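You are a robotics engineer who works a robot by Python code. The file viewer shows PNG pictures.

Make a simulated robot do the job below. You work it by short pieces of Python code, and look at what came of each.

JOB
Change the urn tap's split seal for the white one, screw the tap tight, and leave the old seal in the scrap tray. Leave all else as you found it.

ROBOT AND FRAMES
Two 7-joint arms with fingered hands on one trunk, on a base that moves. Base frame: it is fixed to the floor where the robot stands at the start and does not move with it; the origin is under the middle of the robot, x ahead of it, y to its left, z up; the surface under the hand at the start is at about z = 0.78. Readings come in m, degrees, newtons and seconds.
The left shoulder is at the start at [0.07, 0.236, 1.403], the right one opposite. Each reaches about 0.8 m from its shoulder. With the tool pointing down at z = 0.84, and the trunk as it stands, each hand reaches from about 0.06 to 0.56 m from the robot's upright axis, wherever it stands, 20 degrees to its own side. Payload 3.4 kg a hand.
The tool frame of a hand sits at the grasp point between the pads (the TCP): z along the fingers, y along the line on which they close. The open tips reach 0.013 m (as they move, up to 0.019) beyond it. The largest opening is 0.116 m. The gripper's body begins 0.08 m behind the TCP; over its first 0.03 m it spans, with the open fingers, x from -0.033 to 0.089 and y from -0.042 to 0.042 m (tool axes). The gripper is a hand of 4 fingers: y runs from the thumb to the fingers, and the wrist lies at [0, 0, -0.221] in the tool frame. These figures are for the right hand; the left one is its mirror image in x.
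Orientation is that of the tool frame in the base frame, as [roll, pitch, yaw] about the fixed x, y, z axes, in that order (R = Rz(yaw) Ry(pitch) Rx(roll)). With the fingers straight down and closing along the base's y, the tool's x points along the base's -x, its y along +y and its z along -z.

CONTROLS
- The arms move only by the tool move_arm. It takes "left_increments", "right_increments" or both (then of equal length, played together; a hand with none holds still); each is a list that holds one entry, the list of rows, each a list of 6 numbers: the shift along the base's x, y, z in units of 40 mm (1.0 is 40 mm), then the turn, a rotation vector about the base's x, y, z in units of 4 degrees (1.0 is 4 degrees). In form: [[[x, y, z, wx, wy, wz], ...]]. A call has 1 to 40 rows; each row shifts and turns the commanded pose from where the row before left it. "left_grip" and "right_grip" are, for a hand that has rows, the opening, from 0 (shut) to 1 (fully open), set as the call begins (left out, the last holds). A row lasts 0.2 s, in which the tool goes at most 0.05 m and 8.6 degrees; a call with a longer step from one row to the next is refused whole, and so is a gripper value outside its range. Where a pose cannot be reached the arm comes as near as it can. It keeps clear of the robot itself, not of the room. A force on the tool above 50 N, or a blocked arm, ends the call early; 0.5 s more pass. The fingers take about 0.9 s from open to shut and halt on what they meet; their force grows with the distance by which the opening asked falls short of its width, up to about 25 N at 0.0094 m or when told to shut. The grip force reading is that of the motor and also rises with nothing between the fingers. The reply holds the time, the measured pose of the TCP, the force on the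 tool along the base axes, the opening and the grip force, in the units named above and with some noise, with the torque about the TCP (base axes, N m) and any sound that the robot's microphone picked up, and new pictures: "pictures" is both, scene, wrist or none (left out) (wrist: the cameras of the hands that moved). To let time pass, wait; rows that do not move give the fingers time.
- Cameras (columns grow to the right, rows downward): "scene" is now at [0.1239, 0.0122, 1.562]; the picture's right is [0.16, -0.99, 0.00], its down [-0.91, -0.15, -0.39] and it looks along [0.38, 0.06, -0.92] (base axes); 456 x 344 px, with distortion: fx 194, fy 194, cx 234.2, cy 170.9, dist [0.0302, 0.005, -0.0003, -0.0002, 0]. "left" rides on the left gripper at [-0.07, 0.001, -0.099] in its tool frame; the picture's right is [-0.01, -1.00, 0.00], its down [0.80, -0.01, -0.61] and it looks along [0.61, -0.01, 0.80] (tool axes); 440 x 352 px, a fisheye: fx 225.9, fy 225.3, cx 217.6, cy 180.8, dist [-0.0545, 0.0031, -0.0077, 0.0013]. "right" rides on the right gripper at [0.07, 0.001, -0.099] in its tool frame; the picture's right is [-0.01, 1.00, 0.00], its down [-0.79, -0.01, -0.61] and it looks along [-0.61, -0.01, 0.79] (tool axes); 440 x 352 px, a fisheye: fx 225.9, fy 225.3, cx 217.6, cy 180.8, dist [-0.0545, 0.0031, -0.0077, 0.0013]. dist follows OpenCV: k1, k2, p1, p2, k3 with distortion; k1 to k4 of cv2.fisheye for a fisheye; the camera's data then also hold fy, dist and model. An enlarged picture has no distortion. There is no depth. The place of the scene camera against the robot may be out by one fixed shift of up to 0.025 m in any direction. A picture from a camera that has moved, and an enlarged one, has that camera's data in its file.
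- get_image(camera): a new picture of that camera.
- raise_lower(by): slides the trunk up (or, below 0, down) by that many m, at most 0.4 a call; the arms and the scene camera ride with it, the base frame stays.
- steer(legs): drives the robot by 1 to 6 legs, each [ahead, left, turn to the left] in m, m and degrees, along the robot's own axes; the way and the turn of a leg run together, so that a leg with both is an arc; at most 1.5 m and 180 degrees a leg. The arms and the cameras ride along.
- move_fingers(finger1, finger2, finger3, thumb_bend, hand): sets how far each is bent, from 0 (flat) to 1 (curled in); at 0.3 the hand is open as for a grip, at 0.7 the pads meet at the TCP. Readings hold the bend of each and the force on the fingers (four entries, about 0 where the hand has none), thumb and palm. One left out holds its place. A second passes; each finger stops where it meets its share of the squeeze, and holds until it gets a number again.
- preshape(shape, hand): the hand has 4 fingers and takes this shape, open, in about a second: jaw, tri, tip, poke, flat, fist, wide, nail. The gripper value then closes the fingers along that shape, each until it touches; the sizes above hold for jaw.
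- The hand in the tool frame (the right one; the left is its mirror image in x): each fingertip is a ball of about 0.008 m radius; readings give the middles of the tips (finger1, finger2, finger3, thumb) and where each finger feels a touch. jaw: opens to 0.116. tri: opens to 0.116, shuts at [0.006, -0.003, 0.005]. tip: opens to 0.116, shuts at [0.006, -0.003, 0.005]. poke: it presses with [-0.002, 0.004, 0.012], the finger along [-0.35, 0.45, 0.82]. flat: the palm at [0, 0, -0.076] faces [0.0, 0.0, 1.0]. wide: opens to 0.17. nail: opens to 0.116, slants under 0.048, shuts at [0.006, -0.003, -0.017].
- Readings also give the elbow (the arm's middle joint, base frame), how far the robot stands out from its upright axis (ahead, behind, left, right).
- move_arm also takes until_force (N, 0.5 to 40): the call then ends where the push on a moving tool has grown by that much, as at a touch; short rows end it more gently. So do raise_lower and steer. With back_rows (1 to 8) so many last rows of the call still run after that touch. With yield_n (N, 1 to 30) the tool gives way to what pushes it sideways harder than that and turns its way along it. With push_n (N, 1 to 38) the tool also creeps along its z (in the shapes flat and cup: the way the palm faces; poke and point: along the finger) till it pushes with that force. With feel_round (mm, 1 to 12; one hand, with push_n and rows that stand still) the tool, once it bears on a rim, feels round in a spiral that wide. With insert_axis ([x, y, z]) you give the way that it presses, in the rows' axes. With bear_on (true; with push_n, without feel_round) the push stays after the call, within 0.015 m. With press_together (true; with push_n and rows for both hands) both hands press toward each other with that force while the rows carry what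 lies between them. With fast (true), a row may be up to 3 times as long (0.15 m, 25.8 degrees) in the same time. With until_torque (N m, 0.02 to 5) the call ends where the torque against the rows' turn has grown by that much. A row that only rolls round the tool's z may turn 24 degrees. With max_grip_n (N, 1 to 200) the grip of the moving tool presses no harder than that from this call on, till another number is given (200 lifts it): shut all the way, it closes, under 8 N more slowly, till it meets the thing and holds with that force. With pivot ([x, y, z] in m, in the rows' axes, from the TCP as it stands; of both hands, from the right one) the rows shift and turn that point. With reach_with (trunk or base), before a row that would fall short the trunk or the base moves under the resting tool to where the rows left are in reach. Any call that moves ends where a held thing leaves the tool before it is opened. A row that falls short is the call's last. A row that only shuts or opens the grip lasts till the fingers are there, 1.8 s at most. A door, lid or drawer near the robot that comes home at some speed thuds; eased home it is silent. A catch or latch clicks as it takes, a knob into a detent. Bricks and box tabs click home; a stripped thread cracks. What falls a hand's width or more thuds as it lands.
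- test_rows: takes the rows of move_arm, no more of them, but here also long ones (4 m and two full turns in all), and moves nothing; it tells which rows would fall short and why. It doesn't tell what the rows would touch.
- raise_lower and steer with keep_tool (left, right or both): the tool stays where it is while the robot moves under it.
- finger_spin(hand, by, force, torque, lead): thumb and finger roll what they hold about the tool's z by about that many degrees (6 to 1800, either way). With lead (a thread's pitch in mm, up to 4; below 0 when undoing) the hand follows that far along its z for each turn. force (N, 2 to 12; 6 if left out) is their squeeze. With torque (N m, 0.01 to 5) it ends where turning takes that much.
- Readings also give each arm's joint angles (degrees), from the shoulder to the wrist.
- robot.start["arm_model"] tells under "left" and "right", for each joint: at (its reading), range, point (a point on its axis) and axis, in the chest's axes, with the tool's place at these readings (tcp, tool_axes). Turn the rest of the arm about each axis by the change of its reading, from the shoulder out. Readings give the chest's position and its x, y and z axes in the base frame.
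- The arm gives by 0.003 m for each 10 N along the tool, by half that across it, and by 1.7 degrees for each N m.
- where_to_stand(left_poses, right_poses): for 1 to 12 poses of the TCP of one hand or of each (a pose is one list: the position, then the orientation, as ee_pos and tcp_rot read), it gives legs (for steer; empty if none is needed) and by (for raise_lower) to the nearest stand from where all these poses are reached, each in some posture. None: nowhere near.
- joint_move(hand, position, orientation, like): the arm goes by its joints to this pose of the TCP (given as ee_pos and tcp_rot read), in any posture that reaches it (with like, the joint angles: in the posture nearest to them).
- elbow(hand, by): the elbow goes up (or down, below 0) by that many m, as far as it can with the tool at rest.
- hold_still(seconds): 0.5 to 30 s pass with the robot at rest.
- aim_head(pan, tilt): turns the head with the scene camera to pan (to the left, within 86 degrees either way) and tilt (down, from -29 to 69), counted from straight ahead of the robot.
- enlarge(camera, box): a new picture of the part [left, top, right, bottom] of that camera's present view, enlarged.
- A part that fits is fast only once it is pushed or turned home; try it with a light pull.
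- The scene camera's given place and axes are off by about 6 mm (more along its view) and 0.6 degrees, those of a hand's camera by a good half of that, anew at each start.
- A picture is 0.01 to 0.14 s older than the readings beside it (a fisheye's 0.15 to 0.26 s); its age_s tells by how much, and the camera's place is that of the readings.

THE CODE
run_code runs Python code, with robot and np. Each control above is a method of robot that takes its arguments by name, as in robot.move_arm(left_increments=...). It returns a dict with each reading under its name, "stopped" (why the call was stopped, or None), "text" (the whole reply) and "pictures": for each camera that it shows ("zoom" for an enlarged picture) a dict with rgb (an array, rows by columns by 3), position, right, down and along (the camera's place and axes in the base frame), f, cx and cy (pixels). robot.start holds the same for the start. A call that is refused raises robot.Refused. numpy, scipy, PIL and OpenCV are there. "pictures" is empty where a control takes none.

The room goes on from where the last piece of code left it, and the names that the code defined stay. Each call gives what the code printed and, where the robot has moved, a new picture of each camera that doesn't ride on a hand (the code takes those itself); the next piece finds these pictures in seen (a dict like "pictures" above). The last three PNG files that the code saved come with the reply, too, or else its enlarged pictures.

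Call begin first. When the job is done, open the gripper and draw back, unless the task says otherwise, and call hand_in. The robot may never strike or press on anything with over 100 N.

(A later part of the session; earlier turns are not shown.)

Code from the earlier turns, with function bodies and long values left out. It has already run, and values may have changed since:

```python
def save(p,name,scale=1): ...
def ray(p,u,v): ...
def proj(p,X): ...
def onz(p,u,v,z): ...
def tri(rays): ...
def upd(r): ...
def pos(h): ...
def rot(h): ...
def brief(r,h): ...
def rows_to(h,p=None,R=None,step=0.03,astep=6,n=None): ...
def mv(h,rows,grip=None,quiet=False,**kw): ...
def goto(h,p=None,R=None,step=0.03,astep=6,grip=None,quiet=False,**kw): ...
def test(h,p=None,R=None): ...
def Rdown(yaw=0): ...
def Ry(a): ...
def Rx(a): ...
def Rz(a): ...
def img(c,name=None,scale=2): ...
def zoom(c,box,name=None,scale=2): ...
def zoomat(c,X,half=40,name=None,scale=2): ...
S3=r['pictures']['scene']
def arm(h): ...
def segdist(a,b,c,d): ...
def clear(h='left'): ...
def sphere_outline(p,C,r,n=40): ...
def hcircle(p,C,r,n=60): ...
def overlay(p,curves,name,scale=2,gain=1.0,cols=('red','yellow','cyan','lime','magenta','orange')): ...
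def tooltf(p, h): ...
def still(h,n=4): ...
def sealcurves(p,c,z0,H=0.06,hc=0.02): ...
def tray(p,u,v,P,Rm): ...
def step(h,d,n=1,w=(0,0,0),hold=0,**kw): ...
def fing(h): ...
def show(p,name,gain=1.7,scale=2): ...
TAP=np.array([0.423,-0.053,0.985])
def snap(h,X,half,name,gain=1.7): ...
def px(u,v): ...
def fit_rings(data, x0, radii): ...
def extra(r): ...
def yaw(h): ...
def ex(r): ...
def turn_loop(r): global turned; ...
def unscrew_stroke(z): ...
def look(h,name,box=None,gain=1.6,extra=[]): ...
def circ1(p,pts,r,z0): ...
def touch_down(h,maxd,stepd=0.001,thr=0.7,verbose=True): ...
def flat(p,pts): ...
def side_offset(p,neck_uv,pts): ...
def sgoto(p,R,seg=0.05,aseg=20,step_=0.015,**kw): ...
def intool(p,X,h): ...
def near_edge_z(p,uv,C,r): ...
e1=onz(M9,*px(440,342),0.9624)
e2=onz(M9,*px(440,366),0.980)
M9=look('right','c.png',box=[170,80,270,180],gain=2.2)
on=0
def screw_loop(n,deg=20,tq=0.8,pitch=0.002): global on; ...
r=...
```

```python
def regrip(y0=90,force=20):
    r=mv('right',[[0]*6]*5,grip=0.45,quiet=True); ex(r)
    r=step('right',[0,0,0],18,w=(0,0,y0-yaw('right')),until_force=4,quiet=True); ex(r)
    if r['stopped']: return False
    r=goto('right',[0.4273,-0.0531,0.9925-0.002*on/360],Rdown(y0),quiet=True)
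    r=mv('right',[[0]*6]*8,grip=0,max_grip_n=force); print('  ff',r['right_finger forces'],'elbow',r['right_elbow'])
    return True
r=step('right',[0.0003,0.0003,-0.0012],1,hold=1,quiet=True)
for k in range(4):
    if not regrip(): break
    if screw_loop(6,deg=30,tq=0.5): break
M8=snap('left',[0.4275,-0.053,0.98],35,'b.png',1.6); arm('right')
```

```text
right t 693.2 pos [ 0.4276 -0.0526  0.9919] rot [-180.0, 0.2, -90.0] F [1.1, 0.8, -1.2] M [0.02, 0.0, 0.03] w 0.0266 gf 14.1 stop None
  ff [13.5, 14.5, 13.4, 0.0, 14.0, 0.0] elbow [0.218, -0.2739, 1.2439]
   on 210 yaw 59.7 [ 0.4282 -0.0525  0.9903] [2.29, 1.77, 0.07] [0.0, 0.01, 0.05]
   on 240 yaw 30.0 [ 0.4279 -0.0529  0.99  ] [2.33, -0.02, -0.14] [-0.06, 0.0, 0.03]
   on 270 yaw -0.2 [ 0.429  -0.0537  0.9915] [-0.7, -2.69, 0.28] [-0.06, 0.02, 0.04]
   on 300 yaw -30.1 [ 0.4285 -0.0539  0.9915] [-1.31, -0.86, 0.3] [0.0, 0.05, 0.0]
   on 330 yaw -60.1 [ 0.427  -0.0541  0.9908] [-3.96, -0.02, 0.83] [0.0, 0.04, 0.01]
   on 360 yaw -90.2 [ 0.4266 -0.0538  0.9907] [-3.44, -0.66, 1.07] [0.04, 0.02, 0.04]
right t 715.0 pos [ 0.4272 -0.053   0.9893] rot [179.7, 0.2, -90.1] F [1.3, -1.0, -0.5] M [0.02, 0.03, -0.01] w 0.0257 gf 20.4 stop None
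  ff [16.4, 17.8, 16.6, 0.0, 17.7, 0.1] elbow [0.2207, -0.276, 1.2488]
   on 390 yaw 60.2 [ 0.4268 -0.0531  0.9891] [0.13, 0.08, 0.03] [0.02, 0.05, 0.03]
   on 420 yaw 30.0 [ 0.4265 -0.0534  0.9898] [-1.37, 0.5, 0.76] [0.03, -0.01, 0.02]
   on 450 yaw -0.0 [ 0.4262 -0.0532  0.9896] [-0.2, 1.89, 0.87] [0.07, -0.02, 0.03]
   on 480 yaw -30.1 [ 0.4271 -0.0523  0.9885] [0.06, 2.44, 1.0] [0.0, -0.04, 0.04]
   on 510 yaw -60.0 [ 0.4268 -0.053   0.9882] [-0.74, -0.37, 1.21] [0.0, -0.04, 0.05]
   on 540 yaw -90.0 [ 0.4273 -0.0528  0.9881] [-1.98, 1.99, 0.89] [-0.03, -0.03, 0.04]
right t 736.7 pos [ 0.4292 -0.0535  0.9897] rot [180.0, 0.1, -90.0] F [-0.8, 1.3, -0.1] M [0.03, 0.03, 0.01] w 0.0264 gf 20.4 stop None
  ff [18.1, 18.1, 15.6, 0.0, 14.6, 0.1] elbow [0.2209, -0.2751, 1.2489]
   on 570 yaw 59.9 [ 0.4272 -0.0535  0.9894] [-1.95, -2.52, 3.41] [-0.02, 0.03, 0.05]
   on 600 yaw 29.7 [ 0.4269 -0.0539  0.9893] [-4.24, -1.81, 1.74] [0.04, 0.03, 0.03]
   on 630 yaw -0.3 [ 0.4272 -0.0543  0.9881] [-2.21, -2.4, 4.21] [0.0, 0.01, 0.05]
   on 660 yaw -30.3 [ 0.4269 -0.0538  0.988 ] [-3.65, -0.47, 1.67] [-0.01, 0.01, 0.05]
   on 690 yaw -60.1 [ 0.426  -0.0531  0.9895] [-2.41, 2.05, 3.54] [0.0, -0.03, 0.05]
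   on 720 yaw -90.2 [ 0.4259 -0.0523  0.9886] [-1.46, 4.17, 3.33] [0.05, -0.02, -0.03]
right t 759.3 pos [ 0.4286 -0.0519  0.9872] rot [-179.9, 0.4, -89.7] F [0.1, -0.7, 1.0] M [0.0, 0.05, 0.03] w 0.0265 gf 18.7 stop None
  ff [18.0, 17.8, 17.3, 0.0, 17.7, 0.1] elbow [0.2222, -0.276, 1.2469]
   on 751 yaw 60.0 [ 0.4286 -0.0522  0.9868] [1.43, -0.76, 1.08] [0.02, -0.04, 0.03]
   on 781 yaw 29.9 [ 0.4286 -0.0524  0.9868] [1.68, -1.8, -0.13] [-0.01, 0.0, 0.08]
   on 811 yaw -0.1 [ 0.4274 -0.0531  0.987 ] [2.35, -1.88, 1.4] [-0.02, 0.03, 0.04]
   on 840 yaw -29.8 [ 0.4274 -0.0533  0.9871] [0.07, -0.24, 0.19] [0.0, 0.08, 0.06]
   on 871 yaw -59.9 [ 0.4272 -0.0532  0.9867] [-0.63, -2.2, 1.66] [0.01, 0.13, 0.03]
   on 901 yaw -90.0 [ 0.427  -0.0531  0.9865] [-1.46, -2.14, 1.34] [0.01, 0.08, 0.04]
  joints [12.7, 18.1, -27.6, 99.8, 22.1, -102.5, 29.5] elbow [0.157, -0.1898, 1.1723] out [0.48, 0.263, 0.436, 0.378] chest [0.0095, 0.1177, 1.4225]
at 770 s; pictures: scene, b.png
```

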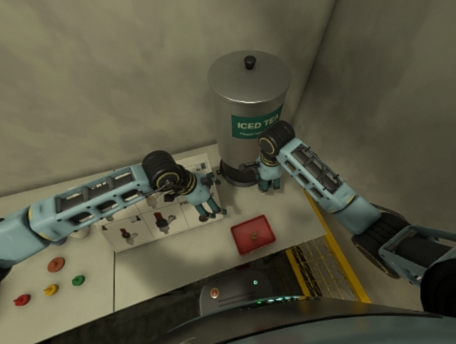

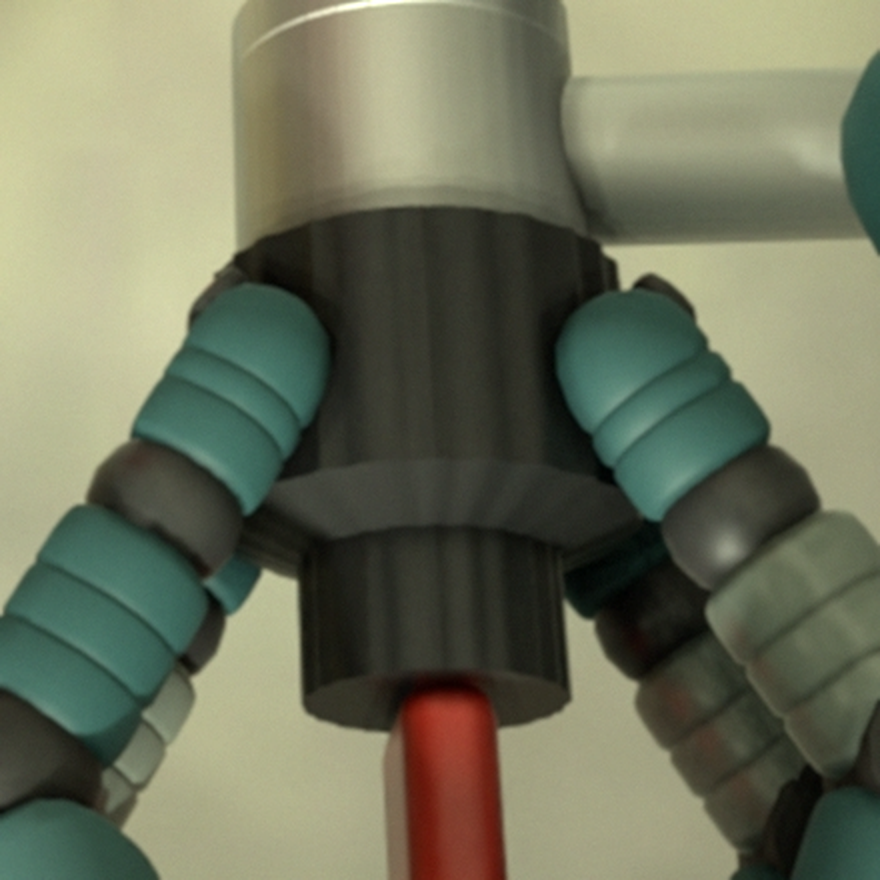

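```python
regrip(110,200)
st=screw_loop(4,deg=35,tq=0.4)
for i in range(14):
    y0=yaw('right')
    r=step('right',[0,0,0],1,w=(0,0,-4),hold=3,quiet=True); on+=y0-yaw('right'); ex(r)
    print('   on',round(on),'yaw',round(yaw('right'),1),r.get('right_mean force'),r['right_moment'])
    if r['right_moment'][2]>0.55 or r['stopped']: break
fing('right')
look('right','a.png',box=[120,70,320,270],gain=1.7);
```

```text
right t 779.6 pos [ 0.427  -0.0543  0.986 ] rot [-180.0, 0.2, -69.8] F [0.1, 0.8, 0.3] M [0.04, 0.07, 0.03] w 0.0265 gf 24.8 stop None
  ff [20.7, 24.6, 19.8, 0.0, 24.0, 0.0] elbow [0.2247, -0.2772, 1.2604]
   on 936 yaw 74.7 [ 0.4272 -0.0547  0.9857] [-2.74, 0.53, 0.05] [0.04, 0.02, -0.02]
   on 972 yaw 39.4 [ 0.4277 -0.0527  0.9856] [-1.24, -1.77, 1.5] [0.02, -0.02, 0.04]
   on 1006 yaw 4.6 [ 0.4274 -0.0526  0.9855] [-0.93, -2.28, 0.43] [-0.01, -0.04, 0.03]
   on 1041 yaw -30.1 [ 0.4272 -0.0523  0.9852] [-1.04, -0.8, 1.42] [-0.02, 0.01, 0.04]
   on 1045 yaw -34.2 [-3.45, 0.53, 1.18] [0.02, 0.07, 0.08]
   on 1049 yaw -38.0 [-2.97, 0.16, 1.95] [-0.02, 0.03, 0.04]
   on 1053 yaw -42.0 [-2.86, 0.36, 1.76] [-0.02, 0.02, 0.12]
   on 1057 yaw -45.8 [-2.9, 1.65, 1.14] [0.04, 0.07, 0.14]
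   on 1061 yaw -49.7 [-2.93, -0.01, 0.23] [0.0, 0.02, 0.22]
   on 1065 yaw -53.7 [-1.09, -0.16, -0.08] [0.07, 0.04, 0.25]
   on 1068 yaw -57.6 [-0.12, 1.83, -0.23] [0.02, -0.01, 0.3]
   on 1073 yaw -61.7 [-0.2, 0.51, 0.05] [0.02, 0.03, 0.34]
   on 1076 yaw -65.6 [0.31, -0.47, 1.52] [0.04, -0.02, 0.34]
   on 1080 yaw -68.6 [-0.28, -1.02, 1.54] [0.01, 0.01, 0.9]
  tips [[0.0189, 0.0208, 0.0023], [-0.0189, 0.0199, 0.0034], [-0.019, -0.0199, 0.0033], [0.0189, -0.0195, 0.0036]] ff [36.7, 26.0, 43.3, 0.1, 28.3, 0.0] [('right_touch', [[0.0154, 0.0171, 0.0027], [-0.0162, 0.017, 0.004], [-0.0154, -0.0179, 0.0033], [0.0159, -0.0145, 0.0042]])]
at 803 s; pictures: scene, a.png
```

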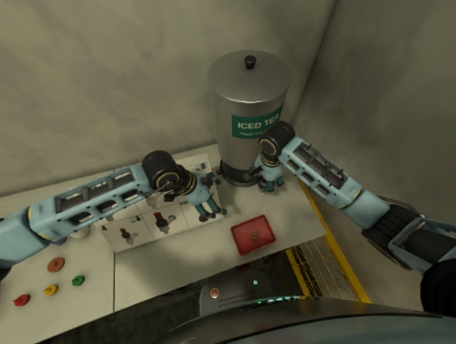

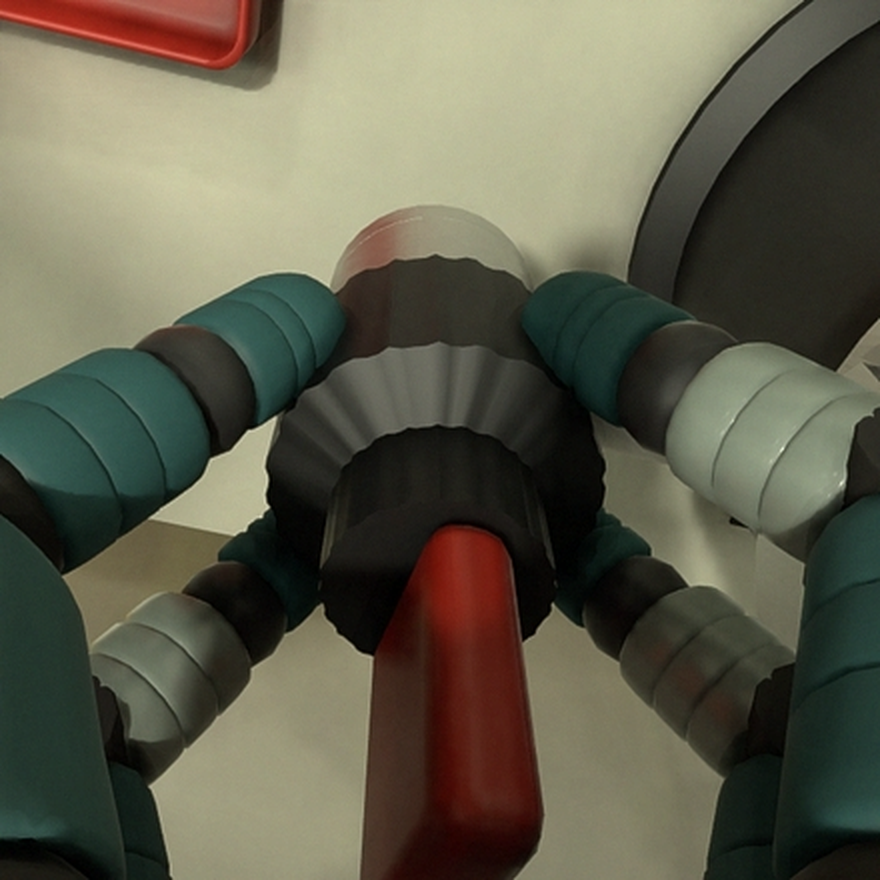

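```python
r=mv('right',[[0]*6]*6,grip=0.6); ex(r); fing('right')
r=step('right',[0,0,0],8,w=(0,0,-yaw('right')),until_force=4); ex(r)
r=step('right',[0,0,0.10],10,until_force=4); ex(r)
look('right','a.png',box=[160,60,280,180],gain=1.7)
r=sgoto([0.36,-0.06,1.08],Ry(-15)*Rdown())
r=sgoto([0.345,-0.053,1.03],Ry(-32)*Rdown())
A6=snap('right',TAP,70,'b.png')
overlay(A6,[hcircle(A6,[0.4263,-0.0521,z],0.0235) for z in (0.9635,0.9922)]+[hcircle(A6,[0.4263,-0.0521,1.0105],0.0143)],'b.png',2,1.8)
snap('left',[0.4275,-0.053,0.98],45,'c.png',1.5);
```

```text
right t 805.0 pos [ 0.4271 -0.0535  0.9862] rot [-179.9, 0.1, 109.9] F [-0.6, -0.2, -0.4] M [0.01, -0.02, -0.01] w 0.0693 gf 0.1 stop None
  tips [[0.0192, 0.0433, 0.0034], [-0.0198, 0.0427, 0.0055], [-0.0191, -0.0422, 0.0047], [0.0193, -0.0425, 0.0048]] ff [0.1, 0.0, 0.1, 0.1, 0.0, 0.0] []
right t 807.3 pos [ 0.4285 -0.0524  0.9835] rot [-179.9, 0.5, 179.9] F [0.2, -0.4, 0.3] M [0.02, -0.03, -0.02] w 0.0693 gf 0.1 stop None
right t 811.8 pos [ 0.4264 -0.054   1.0849] rot [-179.9, 0.5, 179.8] F [-0.9, 0.4, -0.2] M [0.02, -0.02, -0.02] w 0.0693 gf 0.0 stop None
   elbow in [0.1139, -0.2851, 1.2069]
right t 815.1 pos [ 0.3589 -0.0611  1.079 ] rot [179.8, 15.0, 179.6] F [0.5, 0.9, -0.8] M [-0.01, 0.03, 0.01] w 0.0693 gf 0.0 stop None
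  joints [3.9, 40.7, -32.6, 137.1, 26.4, -101.4, -39.6] elbow [0.1139, -0.2851, 1.2069] out [0.451, 0.263, 0.437, 0.477] chest [0.0096, 0.1187, 1.423]
right t 817.3 pos [ 0.3464 -0.0544  1.0293] rot [179.9, 31.8, 179.8] F [0.2, 0.0, 0.4] M [0.02, -0.01, 0.02] w 0.0693 gf 0.0 stop None
  joints [-11.5, 47.1, -41.8, 137.8, -3.5, -77.4, -30.0] elbow [0.0554, -0.3034, 1.2246] out [0.451, 0.263, 0.436, 0.498] chest [0.0096, 0.1184, 1.4229]
at 817 s; pictures: scene, a.png, b.png, c.png
```

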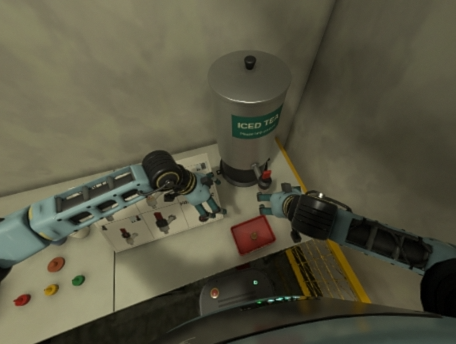

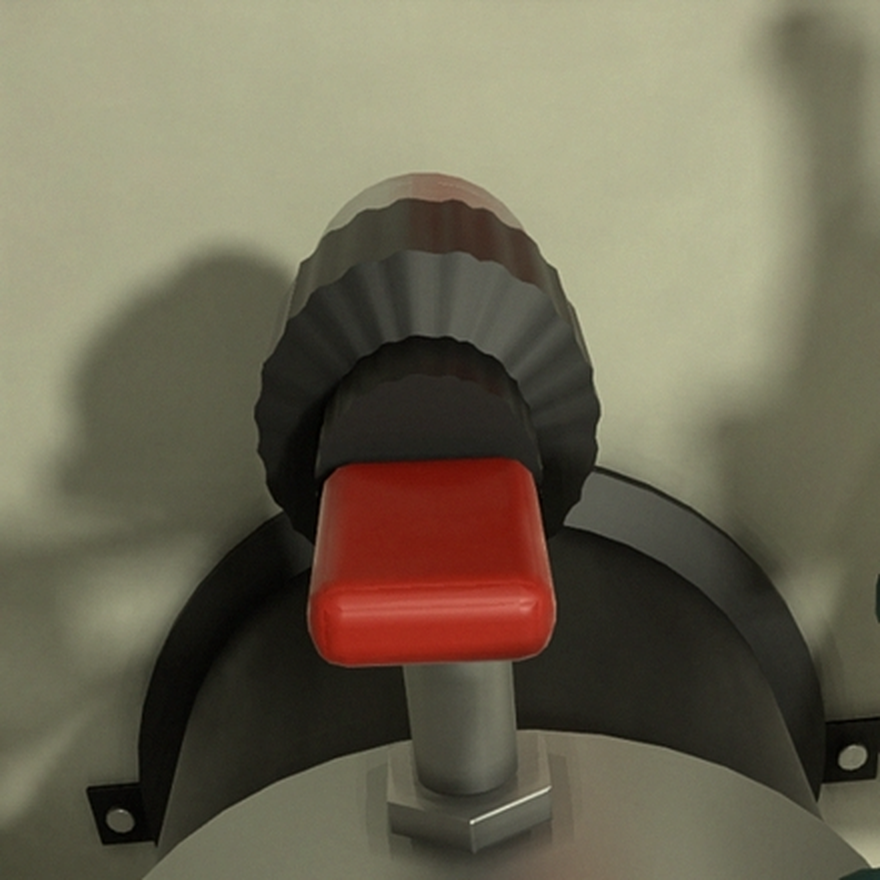

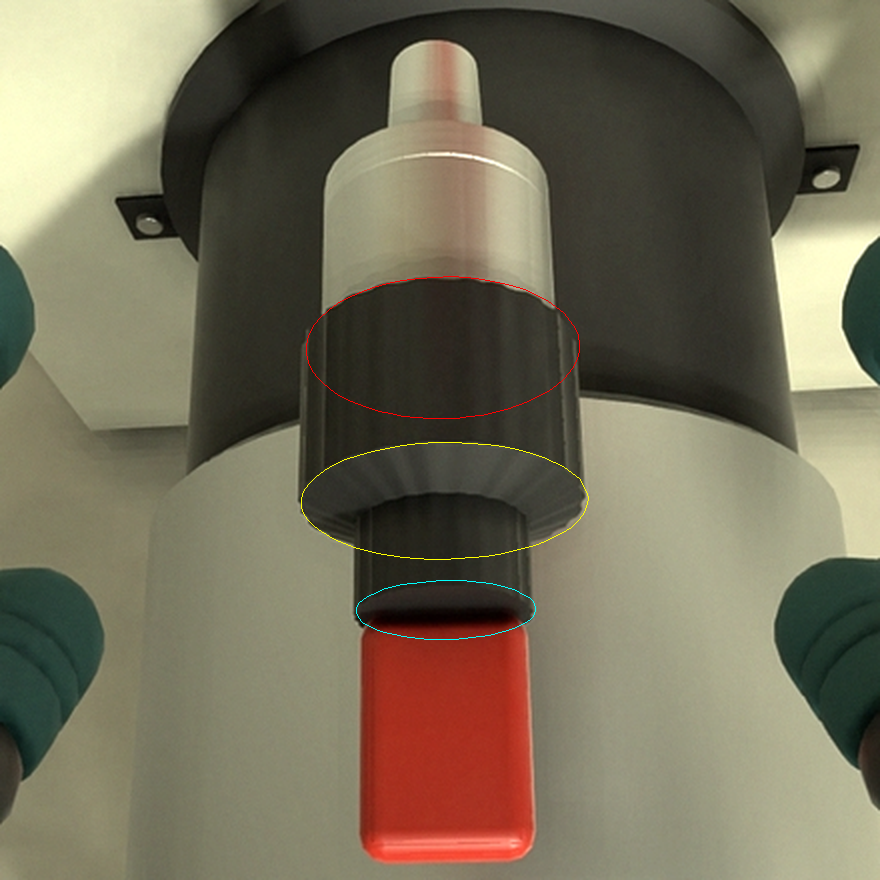

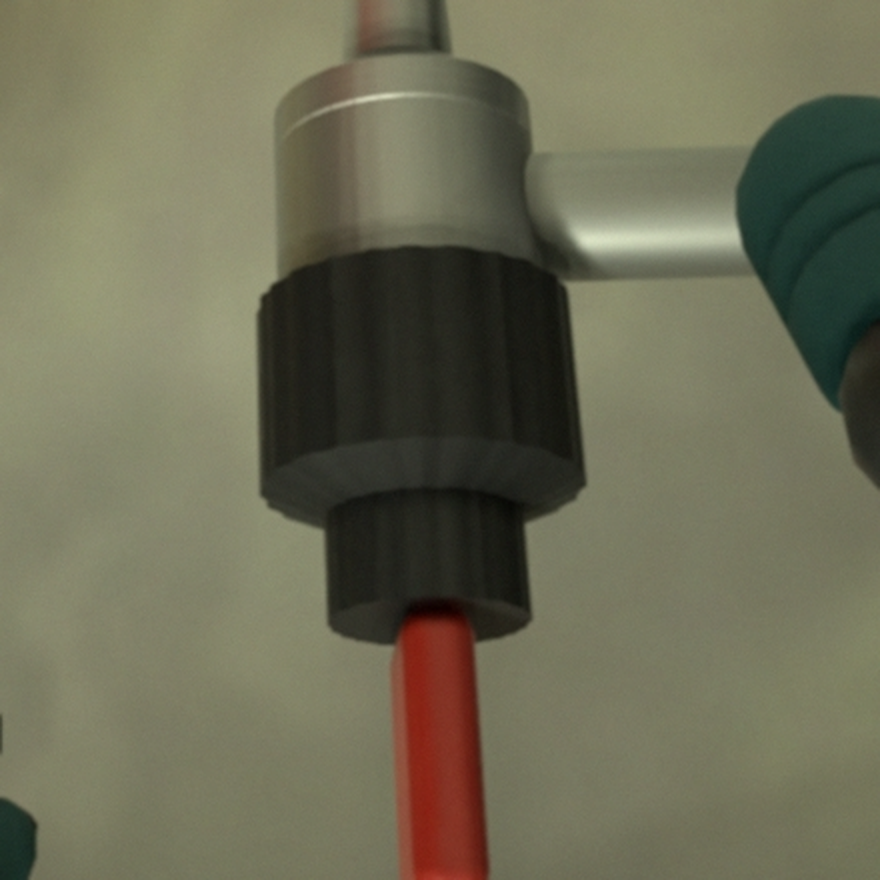

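```python
r=upd(robot.elbow(hand='right',by=-0.05))
r=sgoto([0.30,-0.12,1.02],Ry(-10)*Rdown(),grip=1.0)
r=goto('left',[0.31,0.33,1.12],Rdown(),step=0.02,grip=1.0); ex(r)
r=upd(robot.steer(legs=[[-0.07,0,0]])); ex(r)
r=upd(robot.aim_head(pan=0,tilt=62))
S9=r['pictures']['scene']; save(S9,'a.png',2)
Z=zoomat('scene',[0.34,-0.02,0.85],40); show(Z,'b.png',1.3)
for nm,a,b in [('tray',(246,201),None)]: print(onz(S3,*a,0.8))
print(r['robot x, y, heading'])
```

```text
right t 821.2 pos [ 0.2995 -0.1182  1.0182] rot [179.7, 10.0, -180.0] F [0.1, 0.2, 0.3] M [0.0, -0.02, 0.0] w 0.1154 gf 0.1 stop None
  joints [-29.1, 23.1, -6.4, 138.2, 13.7, -95.0, -69.1] elbow [-0.0245, -0.2212, 1.1868] out [0.451, 0.263, 0.436, 0.405] chest [0.0094, 0.1183, 1.4233]
left t 824.9 pos [0.3123 0.332  1.1214] rot [-179.7, -0.1, -180.0] F [0.1, 0.3, 1.1] M [0.0, 0.03, -0.01] w 0.1161 gf 0.1 stop None
[0.3372 0.0689 0.8   ]
[-0.0599, 0.1191, -0.6]
at 828 s; pictures: scene, a.png, b.png
```

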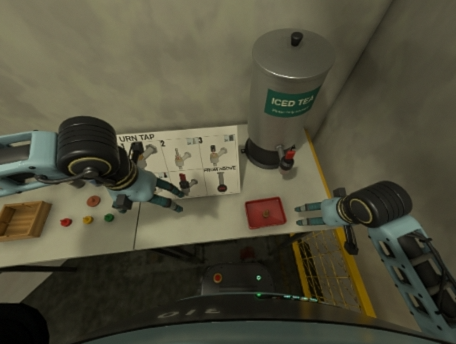

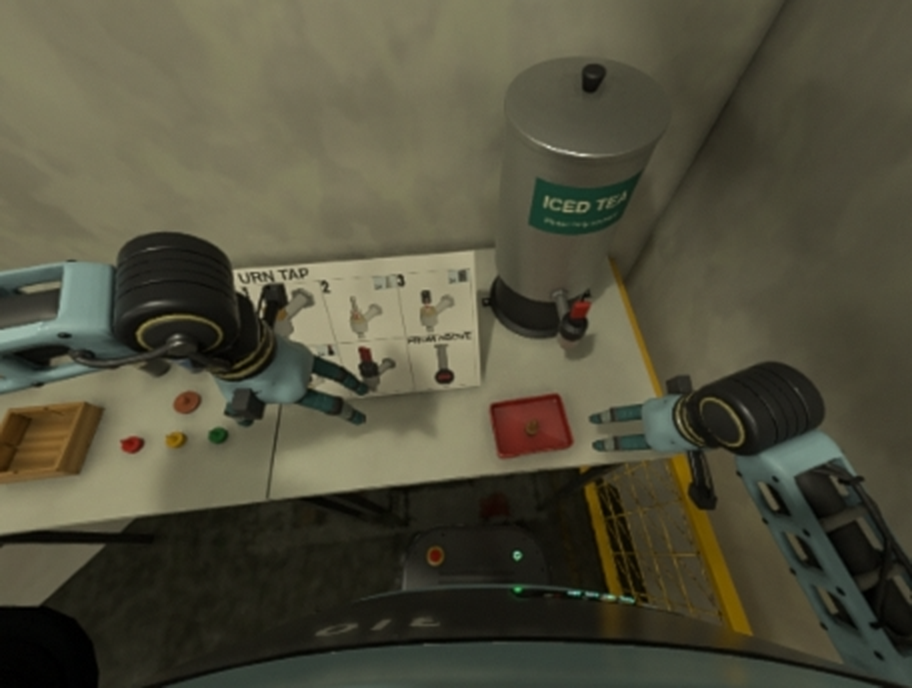

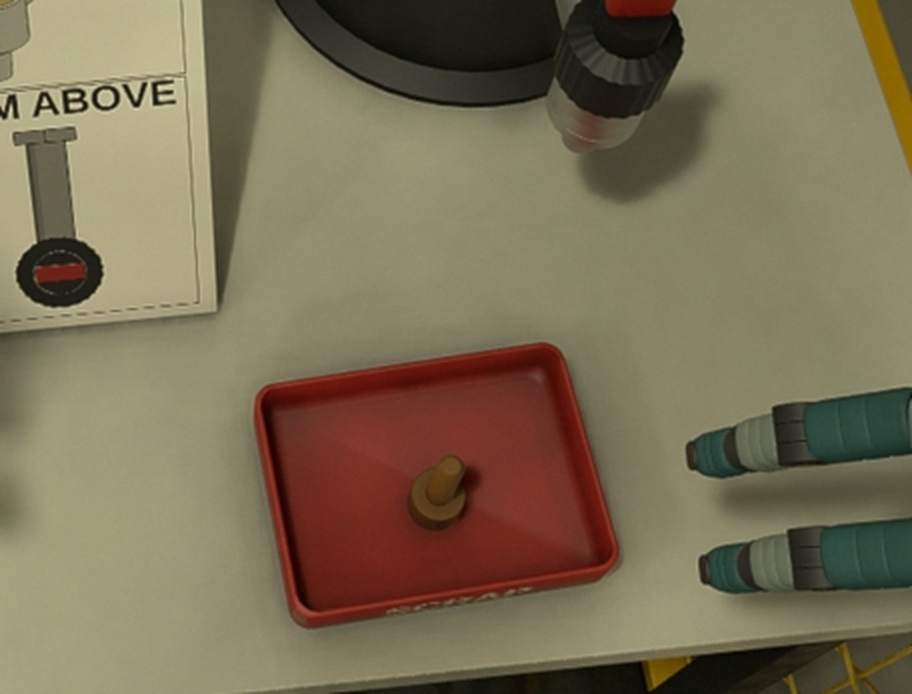

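Request:
hand_in()

```text
Handed in.
```

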